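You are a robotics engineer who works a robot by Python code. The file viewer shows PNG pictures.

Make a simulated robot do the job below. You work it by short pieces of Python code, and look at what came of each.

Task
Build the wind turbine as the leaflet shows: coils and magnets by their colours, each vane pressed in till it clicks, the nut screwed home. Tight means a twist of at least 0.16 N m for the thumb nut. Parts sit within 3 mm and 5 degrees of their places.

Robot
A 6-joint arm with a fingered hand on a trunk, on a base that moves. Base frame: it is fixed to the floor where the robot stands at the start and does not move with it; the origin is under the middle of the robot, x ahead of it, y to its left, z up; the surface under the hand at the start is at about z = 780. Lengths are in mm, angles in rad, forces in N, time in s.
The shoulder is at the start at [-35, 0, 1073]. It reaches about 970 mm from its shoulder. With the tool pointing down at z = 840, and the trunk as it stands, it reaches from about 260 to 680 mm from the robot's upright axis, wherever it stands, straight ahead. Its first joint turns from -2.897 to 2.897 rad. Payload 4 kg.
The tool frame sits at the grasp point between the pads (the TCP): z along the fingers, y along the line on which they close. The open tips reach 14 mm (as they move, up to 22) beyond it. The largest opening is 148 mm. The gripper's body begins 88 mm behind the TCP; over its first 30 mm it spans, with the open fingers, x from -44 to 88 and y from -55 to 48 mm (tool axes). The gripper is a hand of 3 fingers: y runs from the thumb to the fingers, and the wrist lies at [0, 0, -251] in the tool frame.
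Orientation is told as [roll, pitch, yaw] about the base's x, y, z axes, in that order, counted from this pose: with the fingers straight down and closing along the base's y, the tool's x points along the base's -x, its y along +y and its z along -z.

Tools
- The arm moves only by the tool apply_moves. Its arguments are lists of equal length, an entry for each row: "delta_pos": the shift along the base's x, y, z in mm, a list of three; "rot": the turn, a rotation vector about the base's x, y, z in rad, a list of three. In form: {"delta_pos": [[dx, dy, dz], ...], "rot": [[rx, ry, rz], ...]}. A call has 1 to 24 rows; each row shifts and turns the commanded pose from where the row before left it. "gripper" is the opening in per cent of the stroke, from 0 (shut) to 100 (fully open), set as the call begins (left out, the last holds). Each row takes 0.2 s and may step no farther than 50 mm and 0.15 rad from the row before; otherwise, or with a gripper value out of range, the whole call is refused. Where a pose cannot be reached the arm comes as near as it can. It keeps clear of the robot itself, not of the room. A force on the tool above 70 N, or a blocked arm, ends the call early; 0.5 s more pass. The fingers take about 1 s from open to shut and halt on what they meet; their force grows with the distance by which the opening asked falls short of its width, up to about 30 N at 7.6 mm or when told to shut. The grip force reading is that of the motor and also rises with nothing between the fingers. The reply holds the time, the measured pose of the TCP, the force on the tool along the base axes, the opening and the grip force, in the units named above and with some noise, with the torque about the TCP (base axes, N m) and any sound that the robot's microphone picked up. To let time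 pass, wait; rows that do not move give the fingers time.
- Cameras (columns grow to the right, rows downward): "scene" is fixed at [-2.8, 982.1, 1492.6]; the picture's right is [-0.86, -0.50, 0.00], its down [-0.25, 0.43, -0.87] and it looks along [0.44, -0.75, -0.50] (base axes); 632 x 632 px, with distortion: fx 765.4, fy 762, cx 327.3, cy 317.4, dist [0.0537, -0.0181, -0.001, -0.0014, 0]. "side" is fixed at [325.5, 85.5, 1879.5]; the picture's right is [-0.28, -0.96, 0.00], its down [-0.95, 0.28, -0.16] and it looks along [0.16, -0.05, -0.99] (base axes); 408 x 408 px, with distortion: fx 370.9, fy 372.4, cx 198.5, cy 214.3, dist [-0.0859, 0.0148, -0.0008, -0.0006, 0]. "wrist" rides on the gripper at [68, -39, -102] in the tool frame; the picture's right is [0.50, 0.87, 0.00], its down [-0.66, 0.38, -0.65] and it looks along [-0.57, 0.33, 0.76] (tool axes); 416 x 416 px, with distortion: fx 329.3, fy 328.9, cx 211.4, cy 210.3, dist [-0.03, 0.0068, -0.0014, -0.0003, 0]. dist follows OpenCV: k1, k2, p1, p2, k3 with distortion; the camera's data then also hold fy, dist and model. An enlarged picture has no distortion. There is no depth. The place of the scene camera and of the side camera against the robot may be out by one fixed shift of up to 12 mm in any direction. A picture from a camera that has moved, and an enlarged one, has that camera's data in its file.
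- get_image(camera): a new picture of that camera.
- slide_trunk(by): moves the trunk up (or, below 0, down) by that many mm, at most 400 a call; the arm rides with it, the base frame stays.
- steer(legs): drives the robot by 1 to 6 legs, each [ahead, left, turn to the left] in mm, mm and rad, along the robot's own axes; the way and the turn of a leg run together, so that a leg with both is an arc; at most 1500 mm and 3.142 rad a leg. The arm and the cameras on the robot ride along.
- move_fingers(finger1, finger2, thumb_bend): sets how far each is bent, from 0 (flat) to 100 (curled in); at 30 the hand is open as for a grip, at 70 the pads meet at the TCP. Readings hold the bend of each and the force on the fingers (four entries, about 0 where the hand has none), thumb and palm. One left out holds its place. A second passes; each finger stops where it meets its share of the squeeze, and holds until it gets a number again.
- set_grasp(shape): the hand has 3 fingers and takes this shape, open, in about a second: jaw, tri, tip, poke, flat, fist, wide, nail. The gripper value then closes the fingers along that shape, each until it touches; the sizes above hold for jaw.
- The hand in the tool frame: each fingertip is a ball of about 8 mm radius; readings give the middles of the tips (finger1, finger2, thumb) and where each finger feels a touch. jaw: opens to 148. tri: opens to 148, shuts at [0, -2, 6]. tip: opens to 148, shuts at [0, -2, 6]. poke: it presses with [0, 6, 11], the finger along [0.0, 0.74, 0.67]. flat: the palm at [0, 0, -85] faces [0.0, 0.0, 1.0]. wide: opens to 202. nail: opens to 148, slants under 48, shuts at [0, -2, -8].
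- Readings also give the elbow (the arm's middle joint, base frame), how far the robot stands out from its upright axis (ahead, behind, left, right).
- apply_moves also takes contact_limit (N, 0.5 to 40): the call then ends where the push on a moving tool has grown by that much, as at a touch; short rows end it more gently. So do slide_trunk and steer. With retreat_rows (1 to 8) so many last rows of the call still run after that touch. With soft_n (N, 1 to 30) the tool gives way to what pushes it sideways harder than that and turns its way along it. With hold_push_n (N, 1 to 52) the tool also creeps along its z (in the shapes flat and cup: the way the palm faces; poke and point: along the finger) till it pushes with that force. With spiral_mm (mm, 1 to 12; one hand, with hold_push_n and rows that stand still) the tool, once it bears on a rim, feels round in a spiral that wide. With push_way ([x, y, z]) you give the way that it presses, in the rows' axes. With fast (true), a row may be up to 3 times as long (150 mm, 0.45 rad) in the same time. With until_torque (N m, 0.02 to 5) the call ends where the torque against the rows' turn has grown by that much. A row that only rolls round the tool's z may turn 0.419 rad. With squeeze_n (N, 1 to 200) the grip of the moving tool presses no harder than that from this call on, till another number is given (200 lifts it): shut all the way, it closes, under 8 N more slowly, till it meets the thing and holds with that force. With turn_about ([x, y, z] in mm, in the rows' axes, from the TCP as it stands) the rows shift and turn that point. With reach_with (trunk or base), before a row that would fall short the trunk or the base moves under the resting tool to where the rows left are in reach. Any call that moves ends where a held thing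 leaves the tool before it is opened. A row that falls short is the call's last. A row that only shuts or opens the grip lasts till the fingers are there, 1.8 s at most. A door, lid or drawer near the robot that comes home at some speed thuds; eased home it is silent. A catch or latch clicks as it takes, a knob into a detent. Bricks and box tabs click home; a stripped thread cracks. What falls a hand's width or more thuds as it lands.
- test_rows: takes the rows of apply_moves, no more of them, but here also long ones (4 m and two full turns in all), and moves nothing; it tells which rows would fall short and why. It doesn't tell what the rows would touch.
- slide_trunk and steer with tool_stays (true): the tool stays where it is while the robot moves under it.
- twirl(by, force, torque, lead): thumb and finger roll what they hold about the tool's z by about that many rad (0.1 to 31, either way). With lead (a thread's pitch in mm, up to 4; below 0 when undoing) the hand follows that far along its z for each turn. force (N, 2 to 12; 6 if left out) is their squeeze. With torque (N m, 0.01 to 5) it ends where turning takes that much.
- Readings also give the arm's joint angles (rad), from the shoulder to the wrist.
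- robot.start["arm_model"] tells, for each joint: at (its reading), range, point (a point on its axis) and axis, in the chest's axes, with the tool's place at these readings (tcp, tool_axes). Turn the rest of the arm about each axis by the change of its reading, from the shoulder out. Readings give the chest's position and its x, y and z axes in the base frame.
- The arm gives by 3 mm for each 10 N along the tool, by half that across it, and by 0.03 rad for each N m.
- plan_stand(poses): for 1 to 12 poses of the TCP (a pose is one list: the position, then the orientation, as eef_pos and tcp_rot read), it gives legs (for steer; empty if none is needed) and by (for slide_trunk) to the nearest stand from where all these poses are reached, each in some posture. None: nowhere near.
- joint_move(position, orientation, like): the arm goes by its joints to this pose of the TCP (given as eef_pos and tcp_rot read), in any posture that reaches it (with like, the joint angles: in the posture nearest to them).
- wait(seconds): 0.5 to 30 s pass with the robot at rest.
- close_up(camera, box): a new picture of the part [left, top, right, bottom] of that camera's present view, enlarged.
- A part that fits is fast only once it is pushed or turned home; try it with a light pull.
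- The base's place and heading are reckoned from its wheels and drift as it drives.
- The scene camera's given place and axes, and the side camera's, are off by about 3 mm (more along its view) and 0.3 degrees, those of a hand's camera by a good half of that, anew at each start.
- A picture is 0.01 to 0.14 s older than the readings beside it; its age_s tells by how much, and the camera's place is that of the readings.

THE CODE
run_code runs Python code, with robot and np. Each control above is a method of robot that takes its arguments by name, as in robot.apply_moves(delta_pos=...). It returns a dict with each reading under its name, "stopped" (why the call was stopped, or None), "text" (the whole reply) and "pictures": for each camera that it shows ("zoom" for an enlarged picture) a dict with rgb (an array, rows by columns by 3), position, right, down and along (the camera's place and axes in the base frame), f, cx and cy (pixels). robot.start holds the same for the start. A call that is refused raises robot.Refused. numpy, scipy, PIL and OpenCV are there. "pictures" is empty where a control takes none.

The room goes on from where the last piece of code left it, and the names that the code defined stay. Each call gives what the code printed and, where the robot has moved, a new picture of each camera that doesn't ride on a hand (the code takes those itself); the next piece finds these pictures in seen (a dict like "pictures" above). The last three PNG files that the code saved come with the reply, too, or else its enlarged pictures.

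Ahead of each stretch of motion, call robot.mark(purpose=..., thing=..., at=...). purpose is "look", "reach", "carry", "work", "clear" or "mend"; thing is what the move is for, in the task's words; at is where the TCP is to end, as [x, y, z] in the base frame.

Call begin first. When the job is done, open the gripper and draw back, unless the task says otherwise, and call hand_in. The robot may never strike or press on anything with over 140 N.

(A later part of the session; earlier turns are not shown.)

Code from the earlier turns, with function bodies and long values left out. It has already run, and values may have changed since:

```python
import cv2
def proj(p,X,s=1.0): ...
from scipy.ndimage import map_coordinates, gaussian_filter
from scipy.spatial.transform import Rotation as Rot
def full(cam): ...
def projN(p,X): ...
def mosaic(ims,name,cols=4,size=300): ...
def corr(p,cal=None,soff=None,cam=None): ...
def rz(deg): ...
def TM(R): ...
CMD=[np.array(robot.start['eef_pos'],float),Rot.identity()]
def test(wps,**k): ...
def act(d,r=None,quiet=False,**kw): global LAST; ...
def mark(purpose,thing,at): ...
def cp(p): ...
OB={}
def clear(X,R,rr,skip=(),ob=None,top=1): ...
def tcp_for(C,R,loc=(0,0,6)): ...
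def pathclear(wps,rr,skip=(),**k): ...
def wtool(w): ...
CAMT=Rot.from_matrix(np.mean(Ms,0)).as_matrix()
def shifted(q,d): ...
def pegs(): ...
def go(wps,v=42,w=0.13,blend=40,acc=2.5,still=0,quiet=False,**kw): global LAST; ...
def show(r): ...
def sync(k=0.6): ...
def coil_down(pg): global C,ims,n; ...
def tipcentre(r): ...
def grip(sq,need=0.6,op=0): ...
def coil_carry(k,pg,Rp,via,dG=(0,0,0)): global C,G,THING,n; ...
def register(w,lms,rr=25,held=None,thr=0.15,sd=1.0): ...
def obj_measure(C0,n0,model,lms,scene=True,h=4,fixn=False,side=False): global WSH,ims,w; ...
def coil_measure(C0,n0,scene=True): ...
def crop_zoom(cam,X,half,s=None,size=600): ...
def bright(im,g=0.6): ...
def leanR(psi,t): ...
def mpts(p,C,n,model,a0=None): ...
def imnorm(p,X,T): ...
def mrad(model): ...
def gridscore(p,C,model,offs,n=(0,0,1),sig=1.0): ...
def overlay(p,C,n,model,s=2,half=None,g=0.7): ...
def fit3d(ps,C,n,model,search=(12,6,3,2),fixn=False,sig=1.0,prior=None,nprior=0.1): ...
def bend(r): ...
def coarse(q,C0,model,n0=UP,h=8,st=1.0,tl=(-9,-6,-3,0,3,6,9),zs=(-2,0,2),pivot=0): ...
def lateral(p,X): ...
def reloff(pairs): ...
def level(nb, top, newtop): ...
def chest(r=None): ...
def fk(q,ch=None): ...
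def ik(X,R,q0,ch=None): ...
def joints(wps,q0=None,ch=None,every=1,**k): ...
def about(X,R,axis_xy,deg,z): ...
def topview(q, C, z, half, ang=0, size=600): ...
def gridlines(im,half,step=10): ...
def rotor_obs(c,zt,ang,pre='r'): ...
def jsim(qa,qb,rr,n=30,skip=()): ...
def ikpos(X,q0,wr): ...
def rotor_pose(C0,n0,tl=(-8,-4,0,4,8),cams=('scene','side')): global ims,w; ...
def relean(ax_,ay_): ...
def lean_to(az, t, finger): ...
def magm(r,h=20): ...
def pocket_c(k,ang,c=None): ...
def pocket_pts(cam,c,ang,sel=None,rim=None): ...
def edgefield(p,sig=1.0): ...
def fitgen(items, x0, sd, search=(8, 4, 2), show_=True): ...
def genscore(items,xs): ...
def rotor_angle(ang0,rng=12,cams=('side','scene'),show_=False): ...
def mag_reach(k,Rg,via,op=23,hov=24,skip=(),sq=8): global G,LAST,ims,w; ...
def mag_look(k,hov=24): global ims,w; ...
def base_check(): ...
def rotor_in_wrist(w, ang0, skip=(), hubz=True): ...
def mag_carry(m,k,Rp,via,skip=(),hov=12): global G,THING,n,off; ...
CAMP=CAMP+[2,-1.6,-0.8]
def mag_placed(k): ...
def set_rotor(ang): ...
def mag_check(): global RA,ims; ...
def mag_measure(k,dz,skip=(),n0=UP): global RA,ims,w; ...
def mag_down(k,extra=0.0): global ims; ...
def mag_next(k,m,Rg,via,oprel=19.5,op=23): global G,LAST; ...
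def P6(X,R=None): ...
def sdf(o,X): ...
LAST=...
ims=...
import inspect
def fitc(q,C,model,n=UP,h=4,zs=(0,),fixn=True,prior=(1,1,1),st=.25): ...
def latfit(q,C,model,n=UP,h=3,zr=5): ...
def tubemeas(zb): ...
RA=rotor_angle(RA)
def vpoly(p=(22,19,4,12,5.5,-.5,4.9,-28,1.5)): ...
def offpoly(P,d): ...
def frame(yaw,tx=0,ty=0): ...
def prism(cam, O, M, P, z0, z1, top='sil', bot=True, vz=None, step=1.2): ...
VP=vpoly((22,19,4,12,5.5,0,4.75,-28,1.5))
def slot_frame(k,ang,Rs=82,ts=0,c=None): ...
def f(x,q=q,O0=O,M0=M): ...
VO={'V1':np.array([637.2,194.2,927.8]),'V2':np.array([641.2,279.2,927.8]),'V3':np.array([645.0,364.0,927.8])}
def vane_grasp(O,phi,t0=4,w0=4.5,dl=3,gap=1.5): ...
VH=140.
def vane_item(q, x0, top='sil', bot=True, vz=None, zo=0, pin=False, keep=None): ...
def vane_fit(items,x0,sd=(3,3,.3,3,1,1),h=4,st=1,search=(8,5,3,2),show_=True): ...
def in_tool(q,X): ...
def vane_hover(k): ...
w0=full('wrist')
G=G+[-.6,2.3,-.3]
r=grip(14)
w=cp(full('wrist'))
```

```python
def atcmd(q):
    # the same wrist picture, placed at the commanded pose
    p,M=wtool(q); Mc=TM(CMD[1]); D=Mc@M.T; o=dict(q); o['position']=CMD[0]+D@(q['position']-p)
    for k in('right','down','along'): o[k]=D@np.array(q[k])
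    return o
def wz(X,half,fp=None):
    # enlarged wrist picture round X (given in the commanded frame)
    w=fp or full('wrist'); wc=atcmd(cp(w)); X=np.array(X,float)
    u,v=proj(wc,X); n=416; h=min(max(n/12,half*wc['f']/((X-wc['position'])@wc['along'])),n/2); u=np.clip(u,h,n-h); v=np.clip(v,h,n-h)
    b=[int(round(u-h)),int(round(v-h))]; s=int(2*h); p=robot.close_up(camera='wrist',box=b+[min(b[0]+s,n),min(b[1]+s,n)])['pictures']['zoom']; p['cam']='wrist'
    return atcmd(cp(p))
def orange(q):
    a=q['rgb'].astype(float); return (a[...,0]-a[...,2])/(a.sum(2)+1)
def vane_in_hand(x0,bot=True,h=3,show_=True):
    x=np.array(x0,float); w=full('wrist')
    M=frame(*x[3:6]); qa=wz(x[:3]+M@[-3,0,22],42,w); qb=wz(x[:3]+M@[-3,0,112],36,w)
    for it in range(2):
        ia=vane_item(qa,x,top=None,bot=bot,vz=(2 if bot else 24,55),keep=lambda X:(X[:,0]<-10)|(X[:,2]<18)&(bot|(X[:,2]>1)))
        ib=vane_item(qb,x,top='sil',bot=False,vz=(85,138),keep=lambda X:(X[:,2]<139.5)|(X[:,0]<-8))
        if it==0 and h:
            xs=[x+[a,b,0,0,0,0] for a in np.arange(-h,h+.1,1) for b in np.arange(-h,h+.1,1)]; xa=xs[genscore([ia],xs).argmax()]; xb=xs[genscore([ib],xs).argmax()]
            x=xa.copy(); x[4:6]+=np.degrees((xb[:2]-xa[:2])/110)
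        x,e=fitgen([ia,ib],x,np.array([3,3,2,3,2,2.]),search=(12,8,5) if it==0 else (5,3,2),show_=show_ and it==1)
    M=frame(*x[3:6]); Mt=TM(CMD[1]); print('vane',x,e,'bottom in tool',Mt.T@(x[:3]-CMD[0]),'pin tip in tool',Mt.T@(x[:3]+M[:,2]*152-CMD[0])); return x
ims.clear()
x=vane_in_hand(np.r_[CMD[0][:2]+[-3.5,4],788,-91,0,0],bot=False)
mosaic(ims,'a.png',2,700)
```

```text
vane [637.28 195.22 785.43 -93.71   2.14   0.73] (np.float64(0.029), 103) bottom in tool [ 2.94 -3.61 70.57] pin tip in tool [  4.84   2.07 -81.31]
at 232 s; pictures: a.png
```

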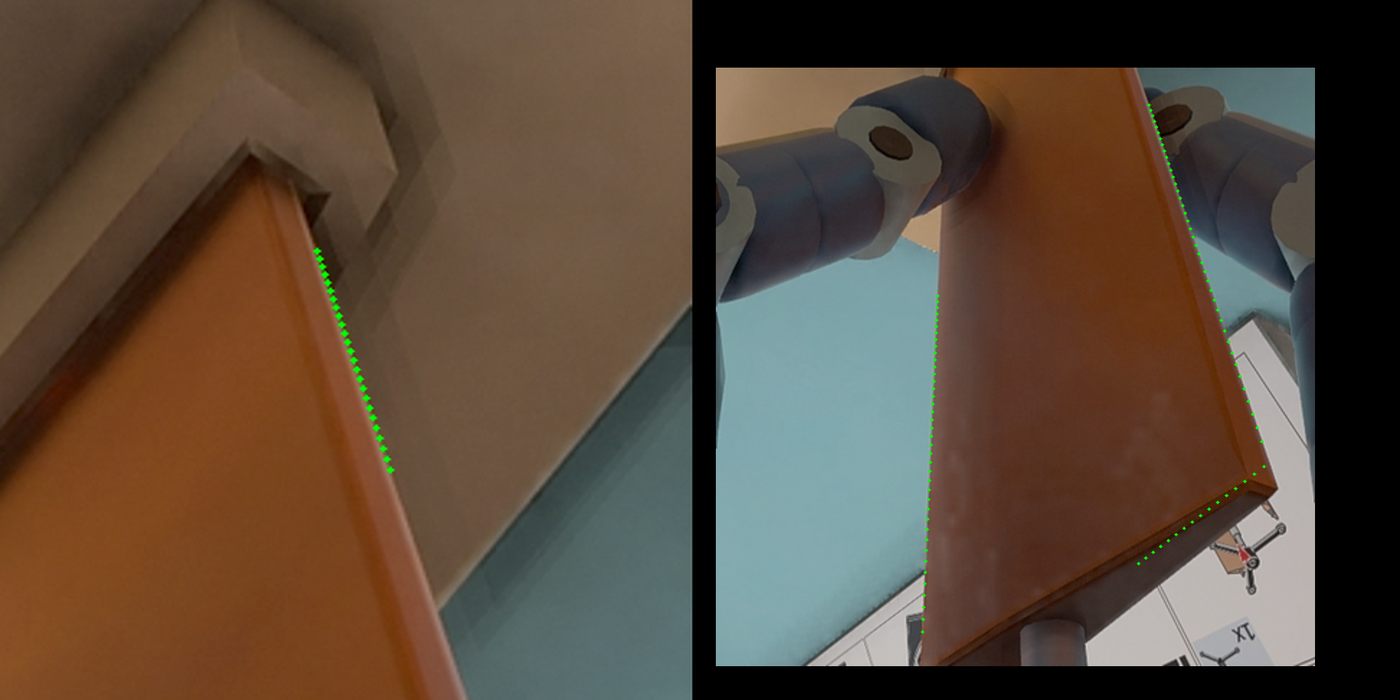

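```python
for k in('V1','V1p'): OB.pop(k,None)
def slot_tcp(k,ang,h,bt=(3.5,-4,68.5),dl=3):
    O,M=slot_frame(k,ang); psi=(ang+120*k+90+dl)%360-360; R=rz(psi); return tcp_for(O+[0,0,h],R,bt),R
H,RH=slot_tcp(0,RA,12+14); print(H)
P=CMD[0].copy()
wps=[(P+[0,0,45],None,15),(np.array([632,130,945.]),rz(-105),35),(np.array([622,30,950.]),rz(-200),40),(H+[6,35,20],rz(-255),25),(H,RH)]
pathclear(wps,12); print(clear(H-[0,0,26],RH,12,top=3),clear(H-[0,0,26],RH,30,top=3))
if test(wps+[(H-[0,0,28],None)]):
    mark('carry','vane',H-[0,0,26])
    r=go(wps,w=0.145)
    print(r['fingertips'],r['finger forces'])
    w=cp(full('wrist')); mosaic([bright(w['rgb'],.7),bright(crop_zoom('scene',H-[0,0,10],110,size=800)['rgb'],.7)],'a.png',2,800)
```

```text
[587.52 -71.85 919.1 ]
clearance (14.3, 'V2', 'f1', 0)
[(23.6, 'shaft', 'body'), (24.9, 'tube', 'body'), (38.4, 'm0', 'tip2')] [(23.6, 'shaft', 'body'), (24.9, 'tube', 'body'), (34.7, 'm0', 'tip2')]
29 rows: every row is in reach
t 237.9 pos [588.0, -73.1, 918.0] err [ 0.5 -1.2 -1.1] [ 0.1  0.1 -0.2] F [0.6, 0.0, -0.7] T [0.0, 0.01, 0.01] w 12.8 gf 14.1 stop 
[[10.2, 5.6, 4.5], [-9.7, 7.4, 4.0], [-0.2, -14.2, 5.8]] [7.3, 11.0, 0.0, 0.1, 17.9, 0.1]
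at 238 s; pictures: scene, side, a.png
```

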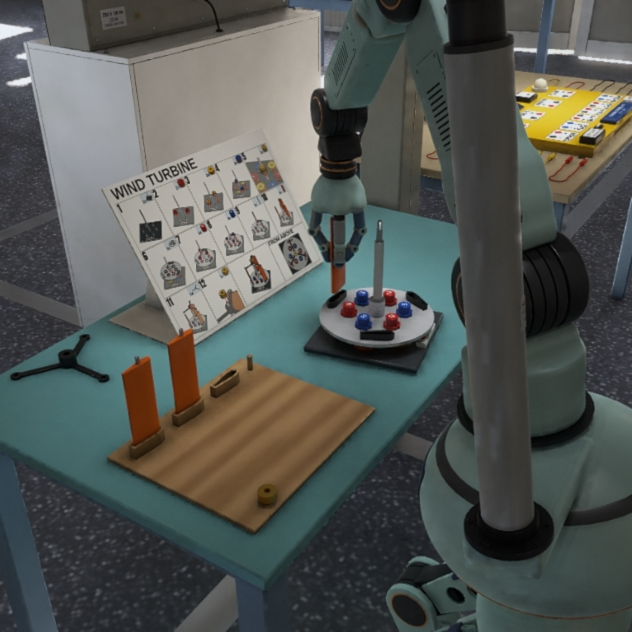

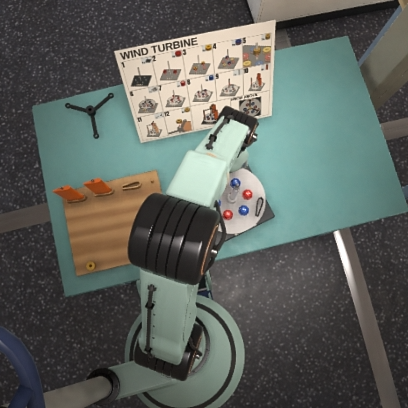

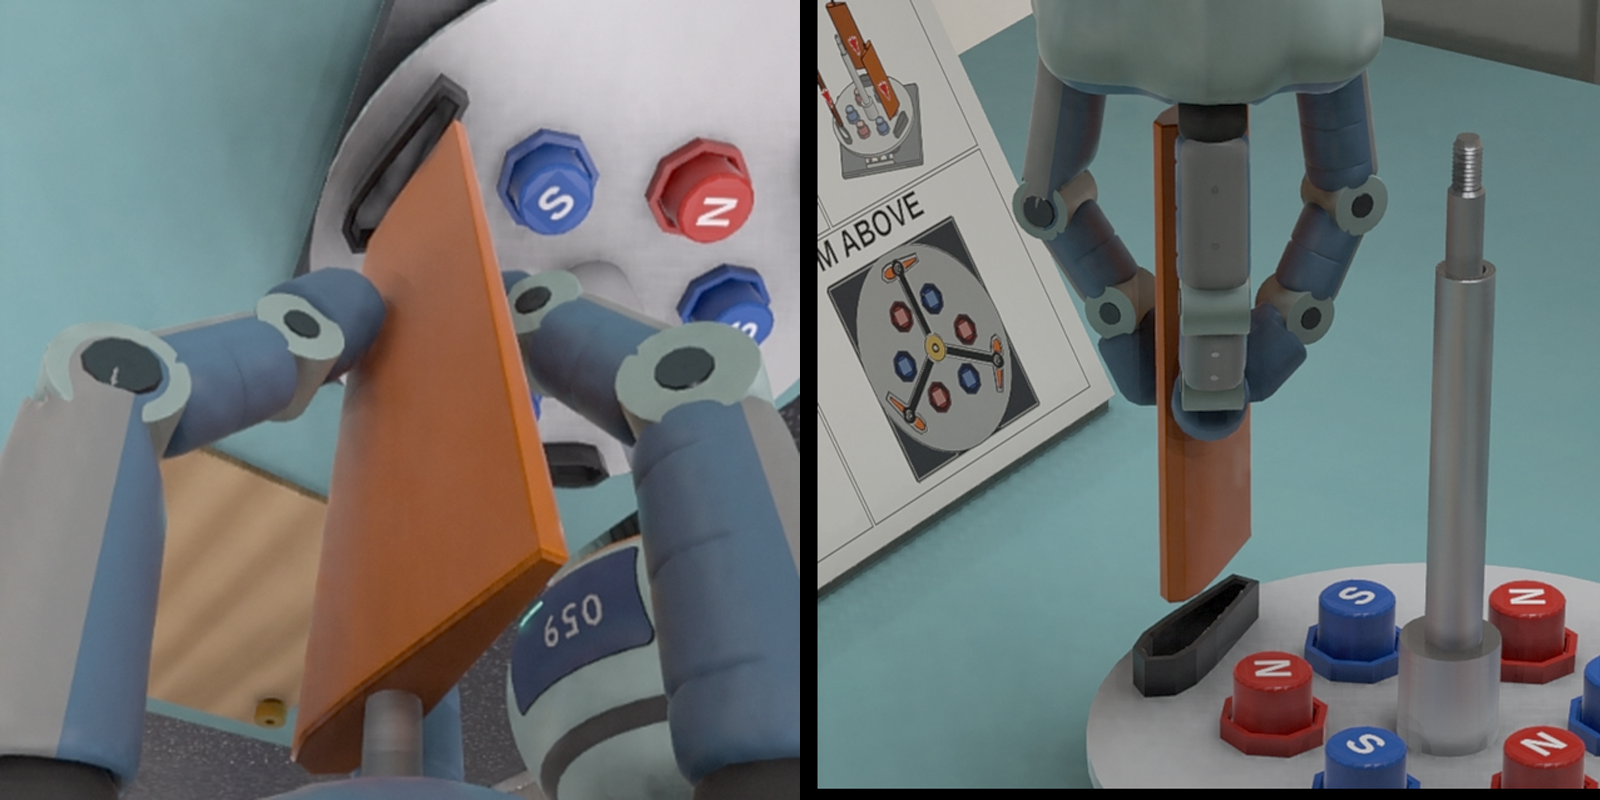

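```python
SP=offpoly(VP,3.3)
def shifted(q,d):
    o=dict(q); o['position']=q['position']-np.asarray(d); return o
def slot_item(q,k,ang,keep=None):
    O0,M0=slot_frame(k,ang); X,T=prism(q['position'],O0,M0,SP,0,11.8)
    if keep: m=keep(X); X=X[m]; T=T[m]
    def f(x):
        M=frame(ang+120*k+90+x[3]); return O0+x[:3]+X@M.T,T@M.T
    return (q,f)
def occl(q,W,xv,marg=1.0):
    # which world points W are not hidden by the vane at xv
    M=frame(*xv[3:6]); Pp=offpoly(VP,marg); C=xv[:3]+np.vstack([np.c_[Pp,np.full(9,z)] for z in(-marg,VH)])@M.T
    hull=cv2.convexHull(projN(q,C).astype(np.float32)); return np.array([cv2.pointPolygonTest(hull,(float(u),float(v)),False)<0 for u,v in projN(q,W)])
def slot_fit(q,k,ang,xv=None,sd=(3,3,.3,1.5),h=5):
    O0,M0=slot_frame(k,ang); it=slot_item(q,k,ang,keep=None if xv is None else lambda X:occl(q,O0+X@M0.T,xv,2))
    xs=[np.array([a,b,0,0]) for a in np.arange(-h,h+.1,.7) for b in np.arange(-h,h+.1,.7)]; x0=xs[genscore([it],xs).argmax()]
    return fitgen([it],x0,np.array(sd,float),search=(8,5,3,2))
def vane_wrist(x0,w=None,show_=True):
    x=np.array(x0,float); w=w or full('wrist'); M=frame(*x[3:6]); qa=wz(x[:3]+M@[-3,0,15],45,w); qb=wz(x[:3]+M@[-3,0,115],36,w)
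    def its(x):
        ia=vane_item(qa,x,top=None,bot=True,vz=(2,55),keep=lambda X:(X[:,0]<-10)|(X[:,2]<8))
        ib=vane_item(qb,x,top='all',bot=False,vz=(85,138),pin=True,keep=lambda X:((X[:,2]<139.5)|(X[:,0]<-8)|(X[:,1]<0)|(X[:,2]>141))&(X[:,2]<146.5)); return ia,ib
    ia,ib=its(x); g=np.arange(-6,6.1,1.)
    xs=[x+[a,b,0,0,0,0] for a in g for b in g]; xa=xs[genscore([ia],xs).argmax()]
    xs=[x+[a,b,0,0,0,0] for a in g for b in g]; xb=xs[genscore([ib],xs).argmax()]
    x=xa.copy(); x[4:6]+=np.degrees((xb[:2]-xa[:2])/130)
    for it in range(2): x,e=fitgen(list(its(x)),x,np.array([3,3,2,3,2,2.]),search=(10,7,4) if it==0 else (4,3,2),show_=show_ and it==1)
    M=frame(*x[3:6]); Mt=TM(CMD[1]); print('vane',x,e,'bottom in tool',Mt.T@(x[:3]-CMD[0]),'pin tip in tool',Mt.T@(x[:3]+M[:,2]*152-CMD[0])); return x,qa,qb
ims.clear()
O,M=slot_frame(0,RA); x0=np.r_[O+[0,0,26],RA+90,0,0]
xv,qa,qb=vane_wrist(x0)
xs_,e=slot_fit(qa,0,RA,xv); print('slot in wrist',xs_,e,'foot-slot',xv[:3]-O-xs_[:3],xv[3]-RA-90-xs_[3])
qs=crop_zoom('scene',O+[0,0,25],48,size=800); xs2,e=slot_fit(qs,0,RA,xv,sd=(1,1,1,.5),h=2); print('slot in scene',xs2,e)
qt=crop_zoom('scene',O+[0,0,110],75,size=900)
x2,e=vane_fit([vane_item(qs,xv,top=None,vz=(2,40)),vane_item(qt,xv,top=None,bot=False,vz=(80,138),keep=lambda X:X[:,0]>0)],xv,sd=(1.5,1.5,1.5,3,2,2),h=3); print('vane in scene',x2,e,'foot-slot',x2[:3]-O-xs2[:3])
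mosaic(ims,'a.png',3,600)
```

```text
vane [596.54 -79.47 850.64  90.1   -2.14   1.29] (np.float64(0.046), 105) bottom in tool [ 8.02 -8.67 68.46] pin tip in tool [  4.35  -3.14 -83.4 ]
slot in wrist [ 2.    0.44 -0.01 -0.04] (np.float64(0.003), 54) foot-slot [ 2.87 -4.75 26.05] 0.53789071151698
slot in scene [ 1.28 -2.03 -0.94 -0.08] (np.float64(0.025), 122)
vane in scene [591.75 -81.22 849.87  92.92   2.1   -2.43] (np.float64(0.027), 97) foot-slot [-1.21 -4.03 26.21]
at 238 s; pictures: a.png
```

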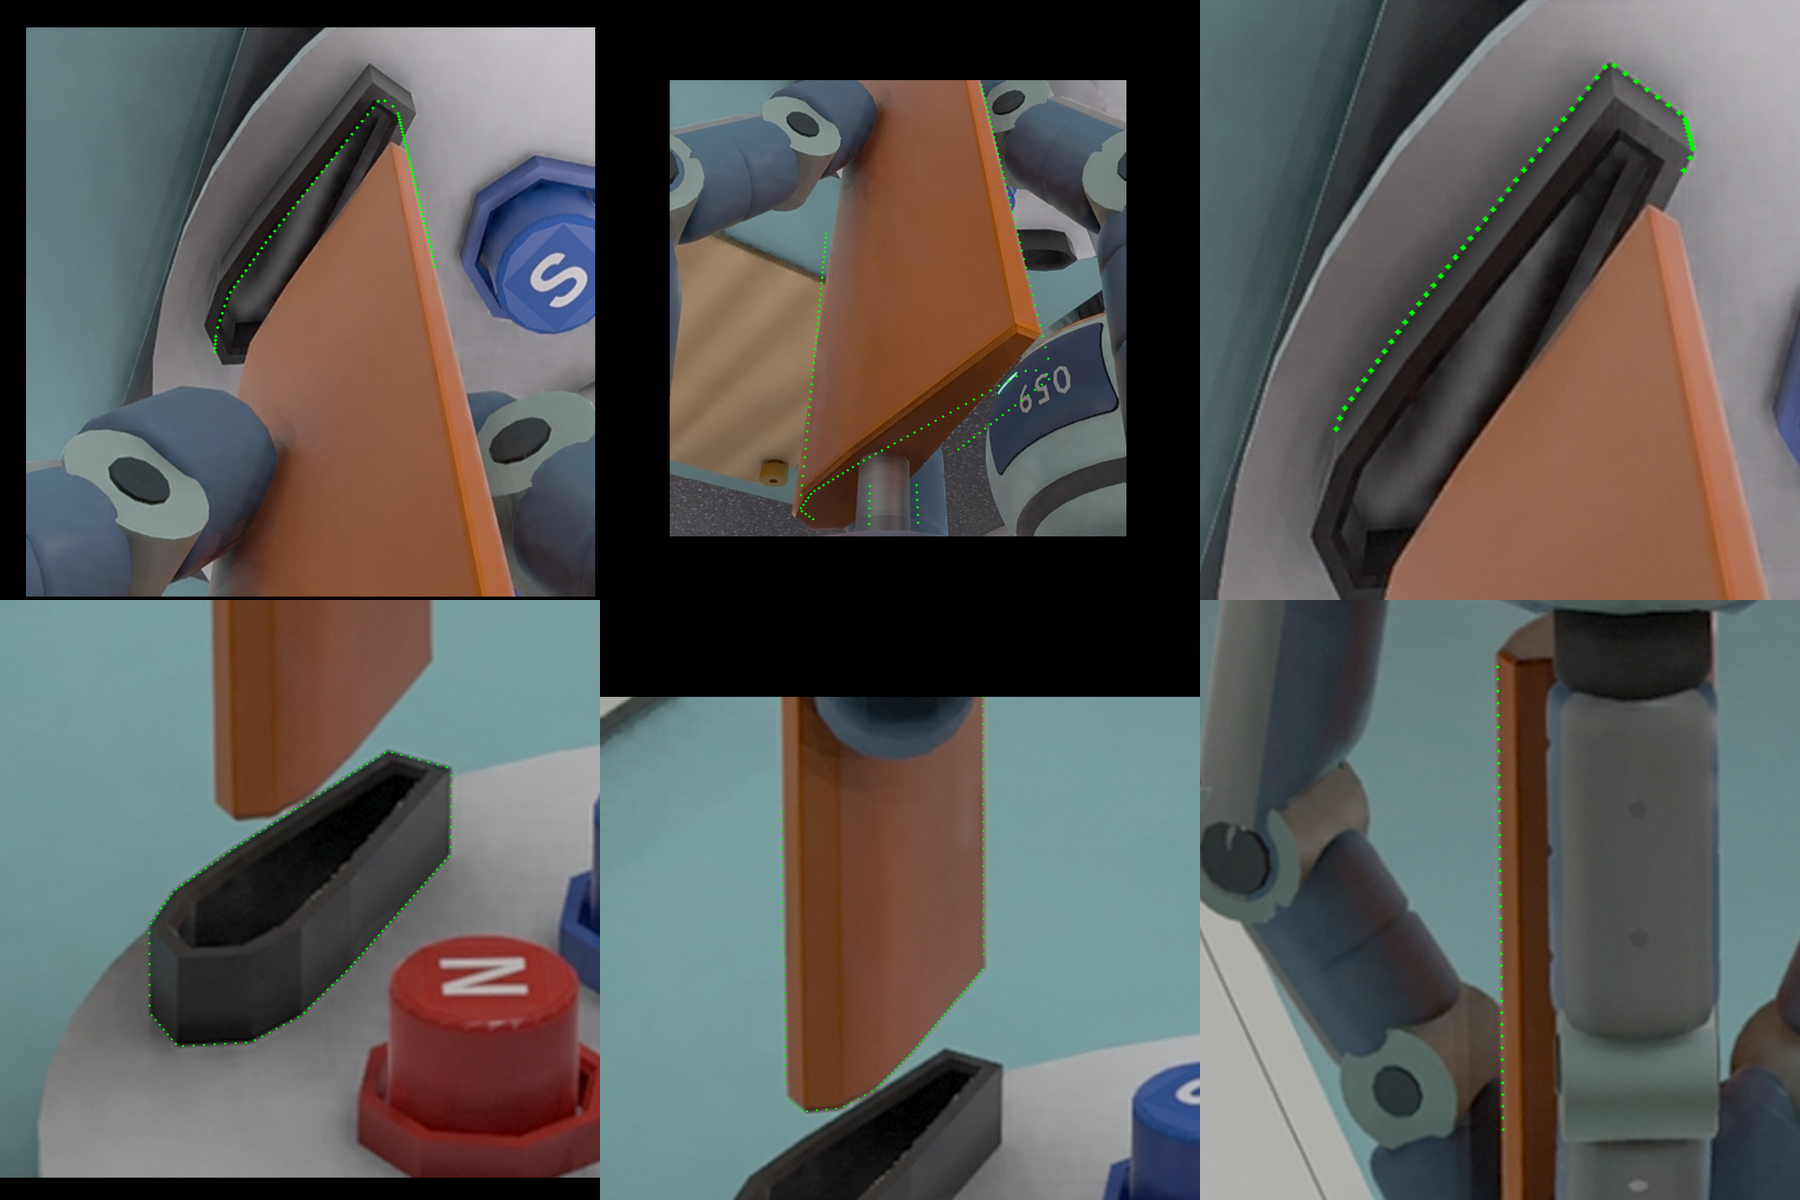

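```python
from scipy.optimize import minimize
def orangepic(q,k=0.5):
    a=cv2.resize(q['rgb'],None,fx=k,fy=k,interpolation=cv2.INTER_AREA).astype(float); s=a.sum(2)+6; rg=(a[...,0]-a[...,1])/s; gb=(a[...,1]-a[...,2])/s
    m=np.clip((rg-.04)/.09,0,1)*np.clip((gb+.0)/.025,0,1); o=dict(q); o['rgb']=np.repeat((m*255)[...,None],3,2).astype(np.uint8); o['f']=q['f']*k; o['cx']=(q['cx']+.5)*k-.5; o['cy']=(q['cy']+.5)*k-.5; o.pop('fy',None); return o
def vane_coarse(specs,x0,sd=(4,4,2,4,3,3)):
    # specs: (picture, kwargs); inside orange, outside not
    x=np.array(x0,float); x00=x.copy(); OP=[orangepic(q) for q,kw in specs]
    for sg in (3,1.5,.7):
        D=[]
        for o,(q,kw) in zip(OP,specs):
            _,f=vane_item(o,x,**kw); X,T=f(x); sc=o['f']/np.median((X-o['position'])@o['along']); im=gaussian_filter(o['rgb'][...,0]/255.,sg*sc*.7)
            Nn=imnorm(o,X,T); M=frame(*x[3:6]); inner=x[:3]+np.outer(np.clip((X-x[:3])@M[:,2],20,120),M[:,2])-3*M[:,0]
            Nn=Nn*np.sign(((projN(o,inner)-projN(o,X))*Nn).sum(1))[:,None]; D.append((o,f,im,Nn*sg*sc))
        def cost(x):
            c=0
            for o,f,im,Nn in D:
                u=projN(o,f(x)[0]); a=u+Nn; b=u-Nn; c-=(map_coordinates(im,[a[:,1],a[:,0]],order=1,mode='nearest')-map_coordinates(im,[b[:,1],b[:,0]],order=1,mode='nearest')).mean()
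            return c+.004*(((x-x00)/np.array(sd))**2).sum()
        x=minimize(cost,x,method='Powell',options=dict(xtol=.03,ftol=1e-4,direc=np.eye(6)*.5)).x
    return x
KA=dict(top=None,bot=True,vz=(2,55),keep=lambda X:(X[:,0]<-10)|(X[:,2]<8))
KB=dict(top='sil',bot=False,vz=(85,138),keep=lambda X:(X[:,2]<139.5)|(X[:,0]<-8)|(X[:,0]>18))
KB2=dict(top='sil',bot=False,vz=(85,138),pin=True,keep=lambda X:((X[:,2]<139.5)|(X[:,0]<-8)|(X[:,0]>18)|(X[:,2]>143))&(X[:,2]<146.5))
def vane_wrist(x0,w=None,show_=True):
    x=np.array(x0,float); w=w or full('wrist'); M=frame(*x[3:6]); qa=wz(x[:3]+M@[-3,0,15],45,w); qb=wz(x[:3]+M@[-3,0,115],42,w)
    x=vane_coarse([(qa,KA),(qb,KB)],x); print('coarse',x)
    x,e=fitgen([vane_item(qa,x,**KA),vane_item(qb,x,**KB2)],x,np.array([3,3,2,3,2,2.]),search=(5,3,2),show_=show_)
    M=frame(*x[3:6]); Mt=TM(CMD[1]); print('vane',x,e,'bottom in tool',Mt.T@(x[:3]-CMD[0]),'pin tip in tool',Mt.T@(x[:3]+M[:,2]*152-CMD[0])); return x,qa,qb
ims.clear()
O,M=slot_frame(0,RA); x0=np.r_[O+[0,0,26],RA+90,0,0]
xv,qa,qb=vane_wrist(x0)
xs_,e=slot_fit(qa,0,RA,xv); print('slot in wrist',xs_,e,'foot-slot',xv[:3]-O-xs_[:3],xv[3]-RA-90-xs_[3])
mosaic(ims+[orangepic(qb)['rgb']],'a.png',2,700)
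```

```text
coarse [590.4  -75.36 852.04  93.13   1.92  -2.22]
vane [590.08 -75.39 852.2   93.4    2.2   -2.36] (np.float64(0.045), 148) bottom in tool [ 3.65 -2.4  66.9 ] pin tip in tool [ 10.17  -7.94 -84.86]
slot in wrist [ 1.93  0.47 -0.28 -0.  ] (np.float64(0.007), 64) foot-slot [-3.52 -0.69 27.88] 3.802309750611305
at 238 s; pictures: a.png
```

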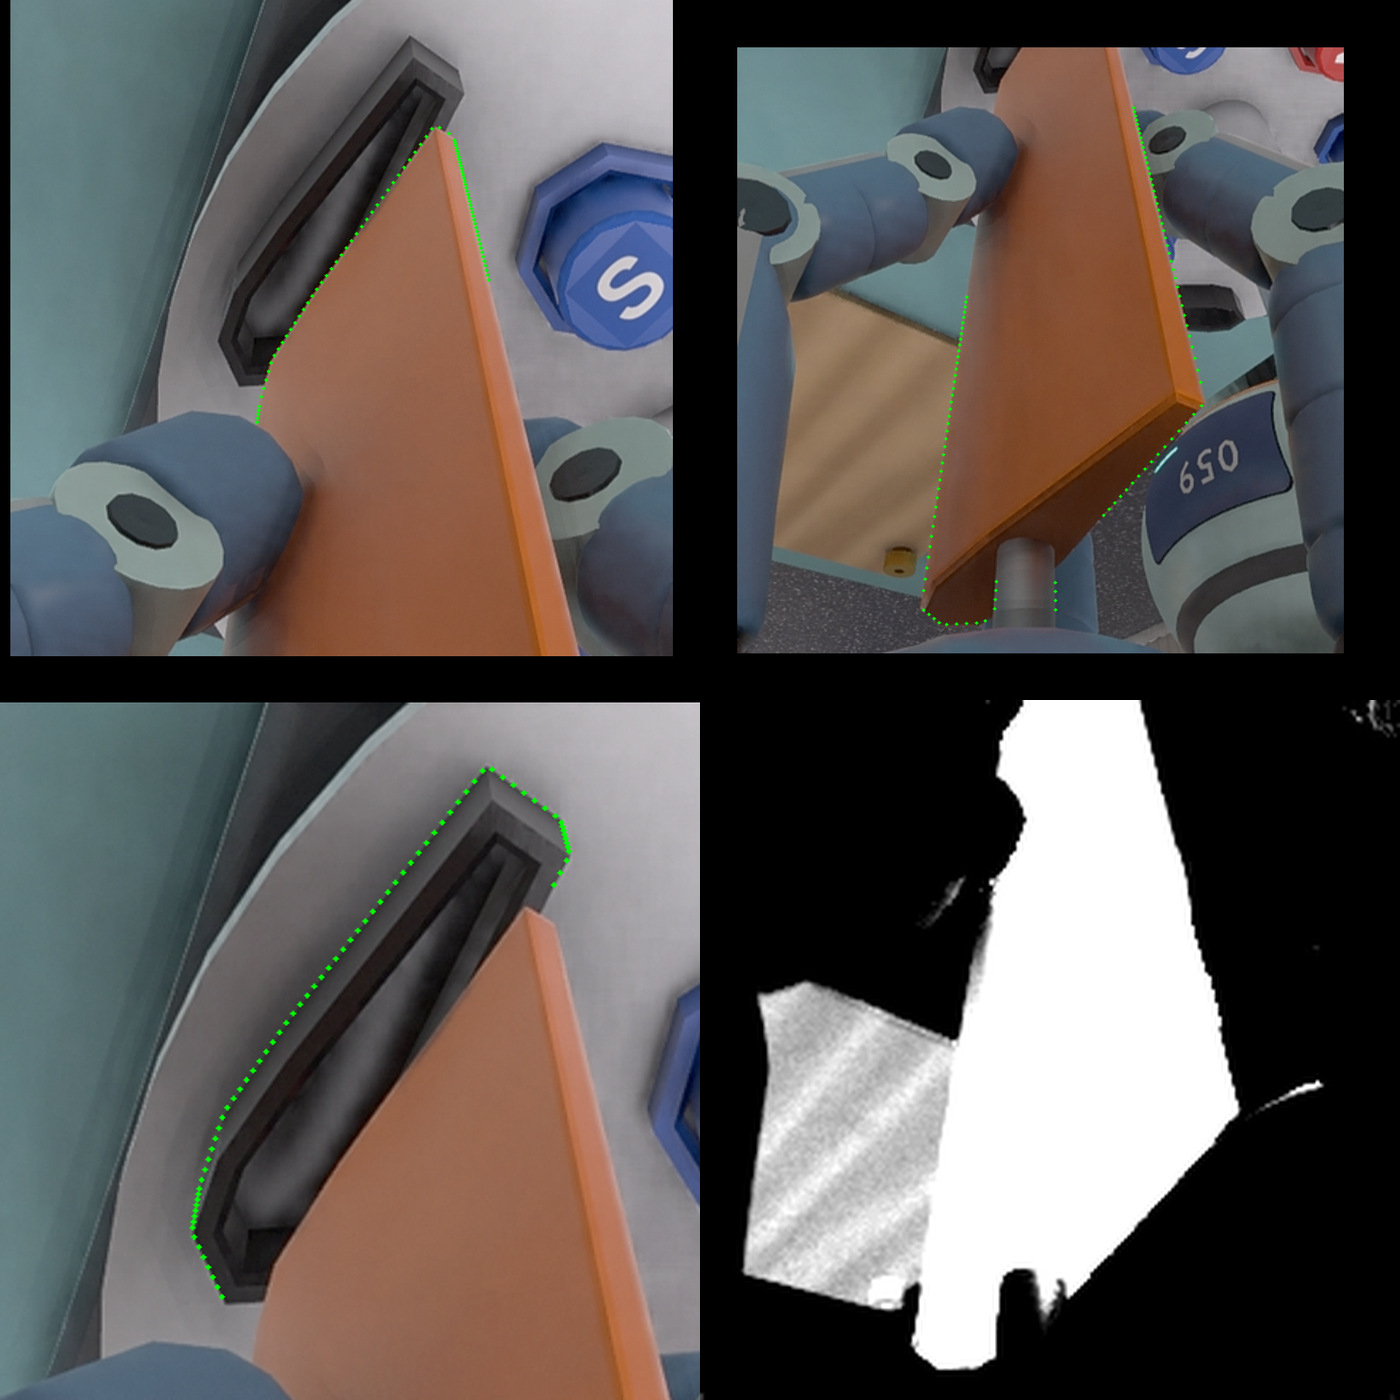

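```python
def vane_align(k,xv,xs,h):
    O,_=slot_frame(k,RA); Mt=frame(RA+120*k+90+xs[3]); D=Mt@frame(*xv[3:6]).T; Ot=O+xs[:3]+[0,0,h]
    return Ot+D@(CMD[0]-xv[:3]),Rot.from_matrix(D)*CMD[1],np.r_[Ot,RA+120*k+90+xs[3],0,0]
def vane_look(k,x0,scene=True):
    ims.clear(); O,M=slot_frame(k,RA)
    xv,qa,qb=vane_wrist(x0); xs,e=slot_fit(qa,k,RA,xv); d=xv[:3]-O-xs[:3]
    print('slot in wrist',xs,e,'foot-slot',d,'along chord/radial',(M.T@d)[:2]*[1,-1],'yaw',(xv[3]-RA-120*k-90-xs[3]+180)%360-180)
    if scene:
        qs=crop_zoom('scene',O+[0,0,25],48,size=800); x1=xv.copy(); x1[:3]-=xs[:3]; xs2,e=slot_fit(qs,k,RA,x1,sd=(1,1,1,.5),h=2); x1[:3]+=xs2[:3]
        x2,e=vane_fit([vane_item(qs,x1,top=None,vz=(2,40),bot=d[2]>13)],x1,sd=(.7,.7,.7,2,1,1),h=0,search=(10,6,3,2)); print('scene: foot-slot',x2[:3]-O-xs2[:3],x2[3:],e)
    mosaic(ims,'a.png',3,500); return xv,xs
Pn,Rn,x1=vane_align(0,xv,xs_,15.5); print(Pn,Rn.as_euler('xyz',degrees=True),clear(Pn-[0,0,16],Rn,30))
if test([(Pn,Rn),(Pn-[0,0,22],None)]):
    r=go([(Pn,Rn)],v=10,w=.05)
    xv,xs_=vane_look(0,x1)
```

```text
[588.91 -68.08 906.37] [-2.09  2.46 88.71] (22.5, 'tube', 'body')
4 rows: every row is in reach
t 239.4 pos [590.6, -69.3, 906.0] err [ 1.7 -1.2 -0.4] [-0.2  0.1  0.1] F [-0.2, -0.5, -0.8] T [-0.01, 0.01, -0.03] w 12.8 gf 14.4 stop 
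coarse [593.82 -74.96 839.71  89.58  -0.1    0.18]
vane [593.54 -74.67 839.34  89.27  -0.09   0.21] (np.float64(0.012), 172) bottom in tool [ 3.6  -2.32 67.37] pin tip in tool [  9.58  -7.61 -84.42]
slot in wrist [ 2.41  0.7   0.08 -0.28] (np.float64(0.005), 56) foot-slot [-0.54 -0.2  14.66] along chord/radial [-0.2  -0.54] yaw -0.053421715489946564
scene: foot-slot [-0.24 -0.4  15.14] [89.87  0.56 -0.49] (np.float64(0.012), 98)
at 239 s; pictures: scene, side, a.png
```

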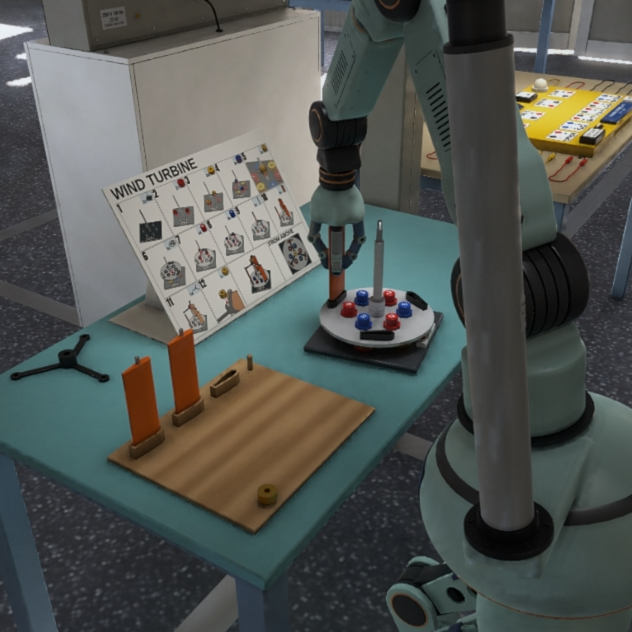

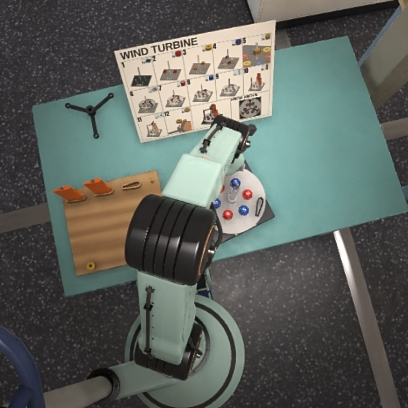

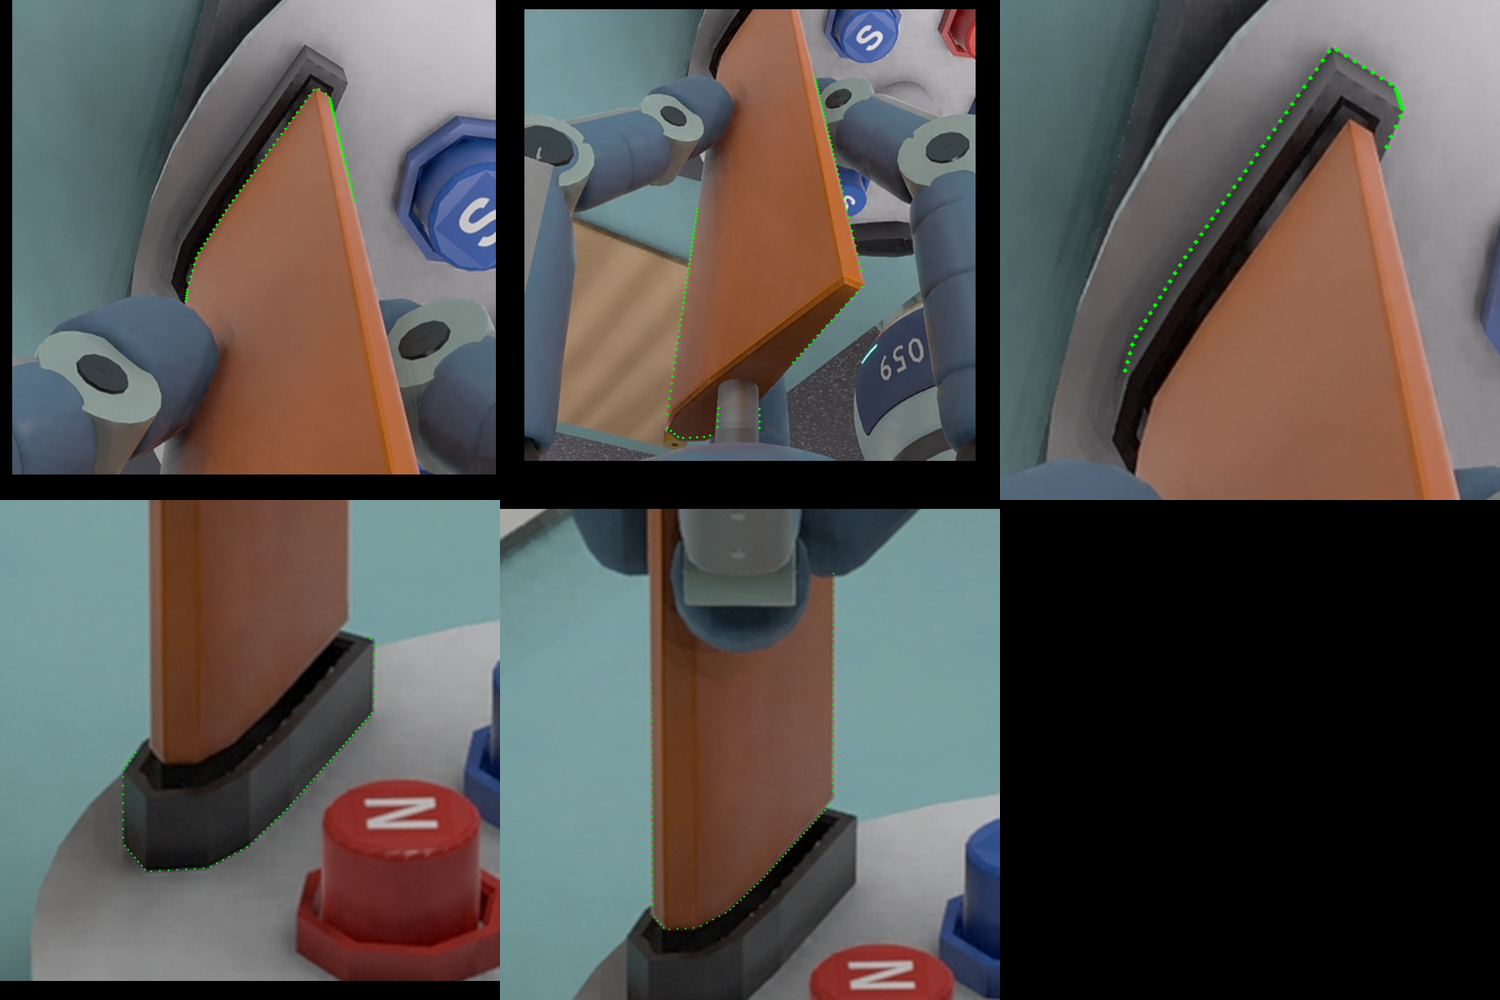

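```python
P=CMD[0].copy(); Z0=P[2]-14.9
mark('work','vane',P+[.4,.2,-15])
r=go([(P+[.4,.2,-2],None,.5),(P+[.4,.2,-19],None)],v=3,acc=.5,contact_limit=8)
print('left to go',r['eef_pos'][2]-Z0,r['finger forces'],r['fingertips']); print([l for l in r['text'].split('\n') if 'sound' in l or 'click' in l or 'stopped' in l])
```

```text
t 241.2 pos [591.5, -69.1, 888.6] err [ 2.2 -1.2  1.2] [-0.2  0.1  0.1] F [0.5, 0.6, 4.2] T [0.02, 0.04, -0.01] w 12.7 gf 14.0 stop 
    {'heard': 'snap'}
left to go -2.8653049541559312 [7.6, 11.6, 0.1, 0.1, 18.6, 0.1] [[10.2, 5.6, 4.5], [-10.2, 5.7, 4.4], [-0.2, -14.2, 5.8]]
[]
at 241 s; pictures: scene, side
```

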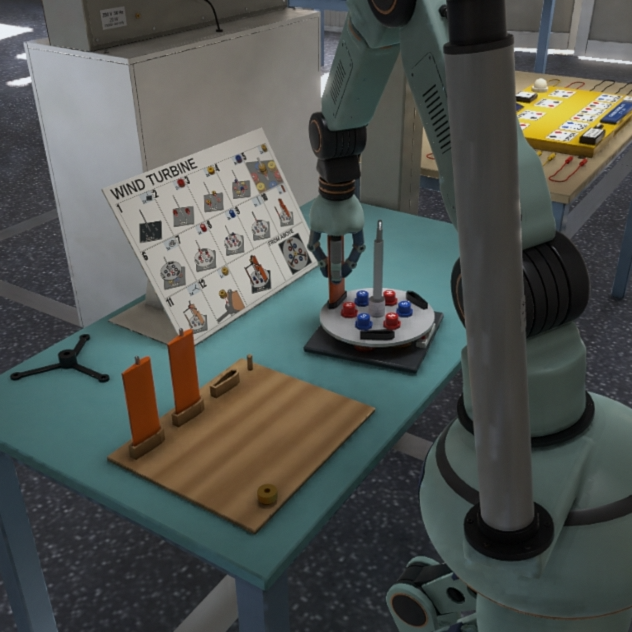

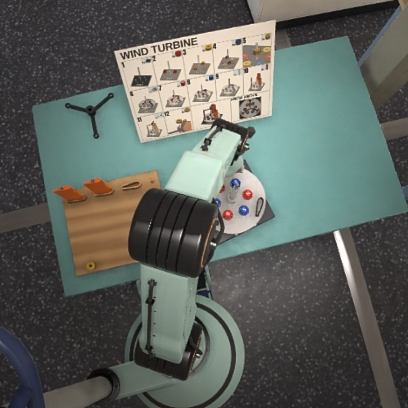

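```python
print(r['text'][-500:])
KA_=KA
def vane_seated(k,ang=None,cams=('scene',),vz=(14,138)):
    ang=RA if ang is None else ang
    O,M=slot_frame(k,ang); x0=np.r_[O,ang+120*k+90,0,0]; out=[]
    qs=crop_zoom('scene',O+[0,0,10],45,size=800); qt=crop_zoom('scene',O+[0,0,135],45,size=800); return qs,qt
qs,qt=vane_seated(0)
ims.clear(); O,M=slot_frame(0,RA); w=full('wrist'); x0=np.r_[O+[2.4,.7,0],RA+90,0,0]
qa=wz(O+[0,0,10],45,w); qb=wz(O+[0,0,115],42,w)
KA2=dict(top=None,bot=False,vz=(14,55),keep=lambda X:(X[:,0]<-10))
xv=vane_coarse([(qa,KA2),(qb,KB)],x0); xv,e=fitgen([vane_item(qa,xv,**KA2),vane_item(qb,xv,**KB2)],xv,np.array([3,3,2,3,2,2.]),search=(5,3,2))
xs_,e2=slot_fit(qa,0,RA,np.r_[xv[:2],xv[2]+12,xv[3:]]); print(xv,e,xs_,e2,xv[:3]-O-xs_[:3])
mosaic(ims+[bright(qs['rgb'],.6),bright(qt['rgb'],.6)],'a.png',3,600)
```

```text
-0.2, -14.2, 5.8]]
touch: [[9.5, 0.4, 6.5], [-8.8, 1.6, 7.3], [0.8, -8.9, 6.1]]
joint angles: [0.579, 0.323, 0.0, 2.021, 0.124, 0.606, 2.496]
elbow: [390.6, 91.7, 1388.3]
joints allow a turn about the tool's z of: [0.524, -5.411]
trunk travel left (down, up): [-225.0, 92.0]
robot x, y, heading: [240.3, 175.5, 0.005]
stands out: [407.0, 302.0, 354.0, 336.0]
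chest position: [176.9, 176.1, 1078.8]
chest axes: [[0.9857, 0.0031, -0.1685], [-0.0031, 1.0, -0.0001], [0.1685, 0.0007, 0.9857]]
heard: snap
[592.66 -74.37 821.28  89.63   1.43  -0.17] (np.float64(0.007), 132) [ 1.13  2.09 -0.06  0.93] (np.float64(0.086), 23) [-0.14 -1.3  -3.25]
at 241 s; pictures: a.png
```

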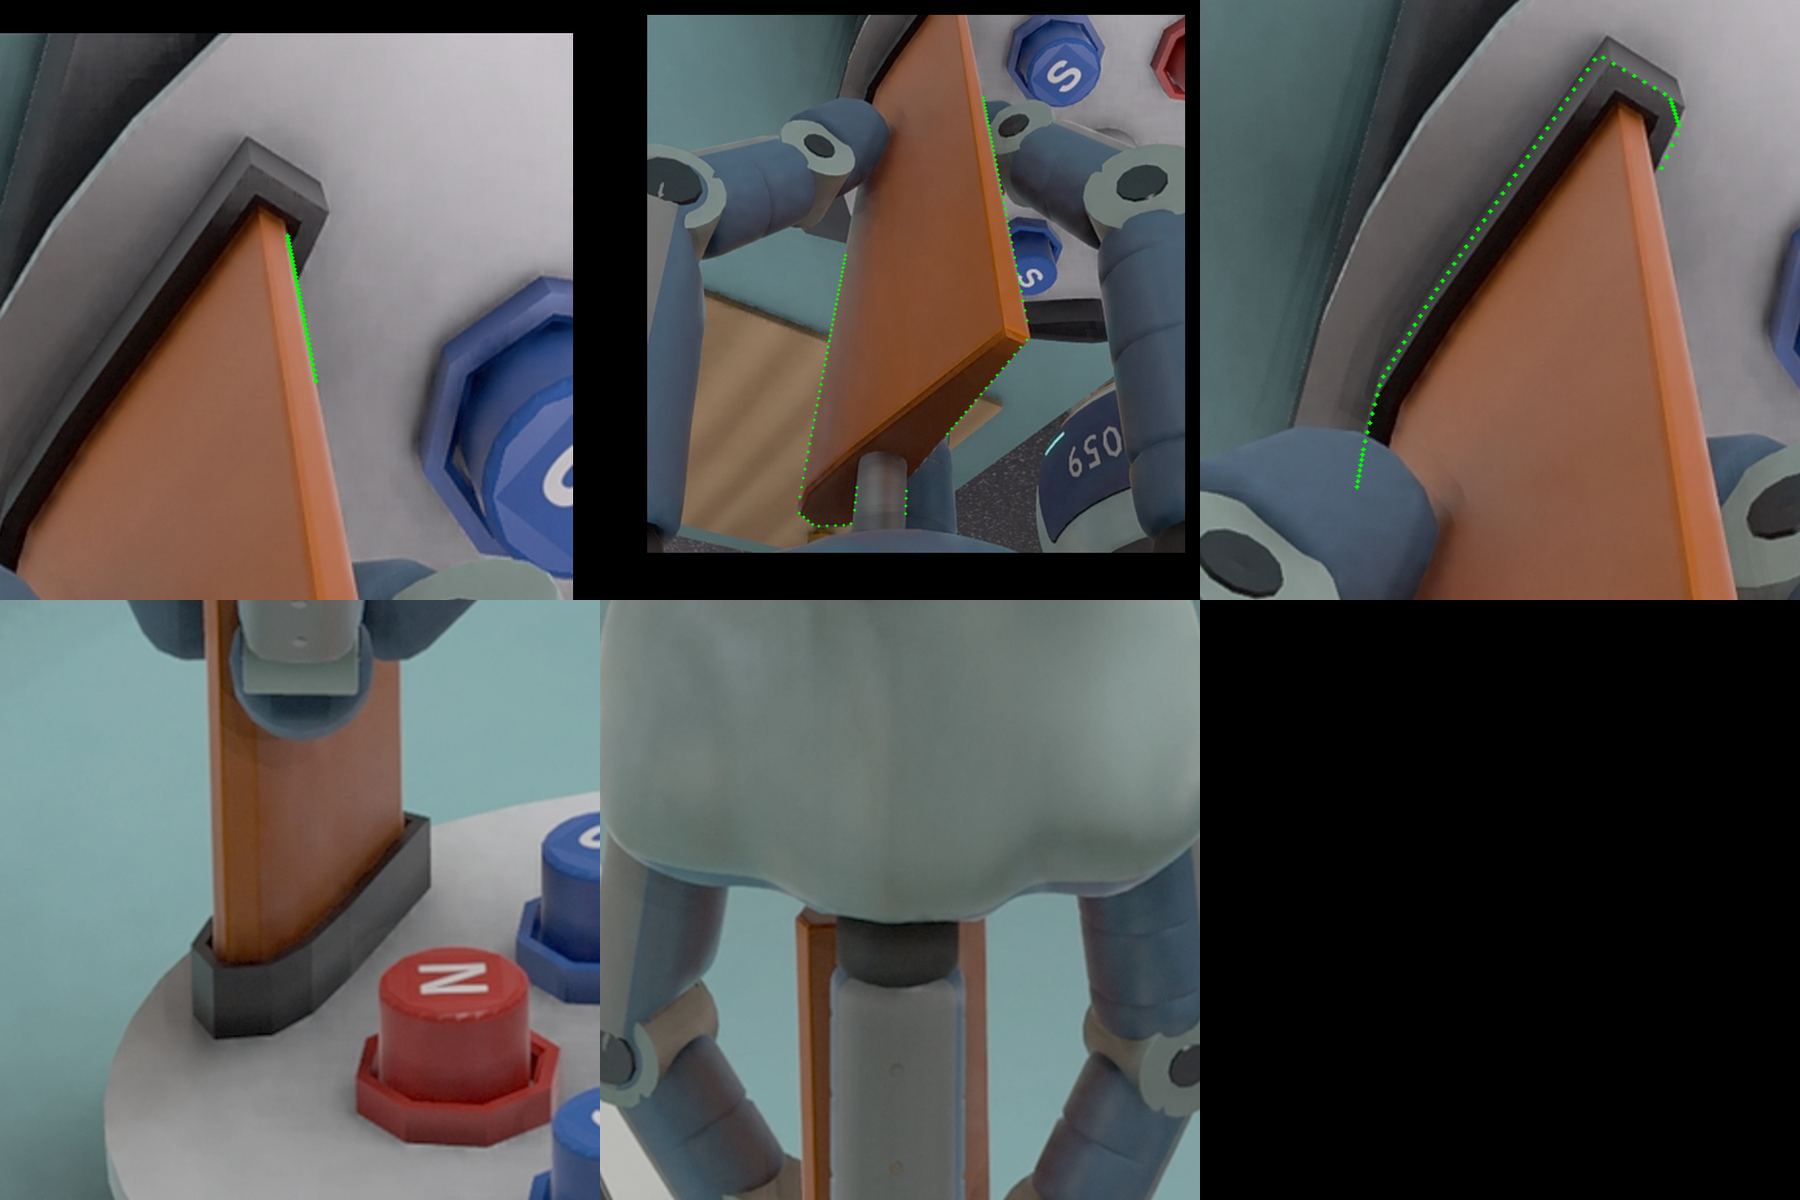

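```python
r=act([[0,0,3],[0,0,3.5],[0,0,0],[0,0,0],[0,0,0]])
def vane_check(k):
    ims.clear(); O,M=slot_frame(k,RA); w=full('wrist'); x0=np.r_[xv[:2],O[2]+1,RA+120*k+90,0,0]
    qa=wz(O+[0,0,10],45,w); qb=wz(O+[0,0,115],42,w)
    x=vane_coarse([(qa,KA2),(qb,KB)],x0); x,e=fitgen([vane_item(qa,x,**KA2),vane_item(qb,x,**KB2)],x,np.array([3,3,2,3,2,2.]),search=(5,3,2))
    qs=crop_zoom('scene',O+[0,0,10],45,size=800); x1=np.r_[O+[0,0,12],x[3:]]; xs2,e2=slot_fit(qs,k,RA,x1,sd=(.3,.3,3,.5),h=1)
    print('vane',x,e,'slot in scene',xs2,e2); mosaic(ims,'a.png',3,500); return x
x=vane_check(0)
```

```text
t 242.3 pos [589.9, -68.9, 892.4] err [ 0.6 -1.  -1.5] [-0.2  0.2  0.1] F [-2.71, 0.02, -3.47] T [0.0, 0.02, 0.0] w 12.8 gf 13.9 stop 
vane [594.77 -74.3  827.3   90.08  -0.69  -0.4 ] (np.float64(0.04), 136) slot in scene [ 0.92 -1.17  0.57  0.05] (np.float64(0.038), 74)
at 242 s; pictures: scene, side, a.png
```

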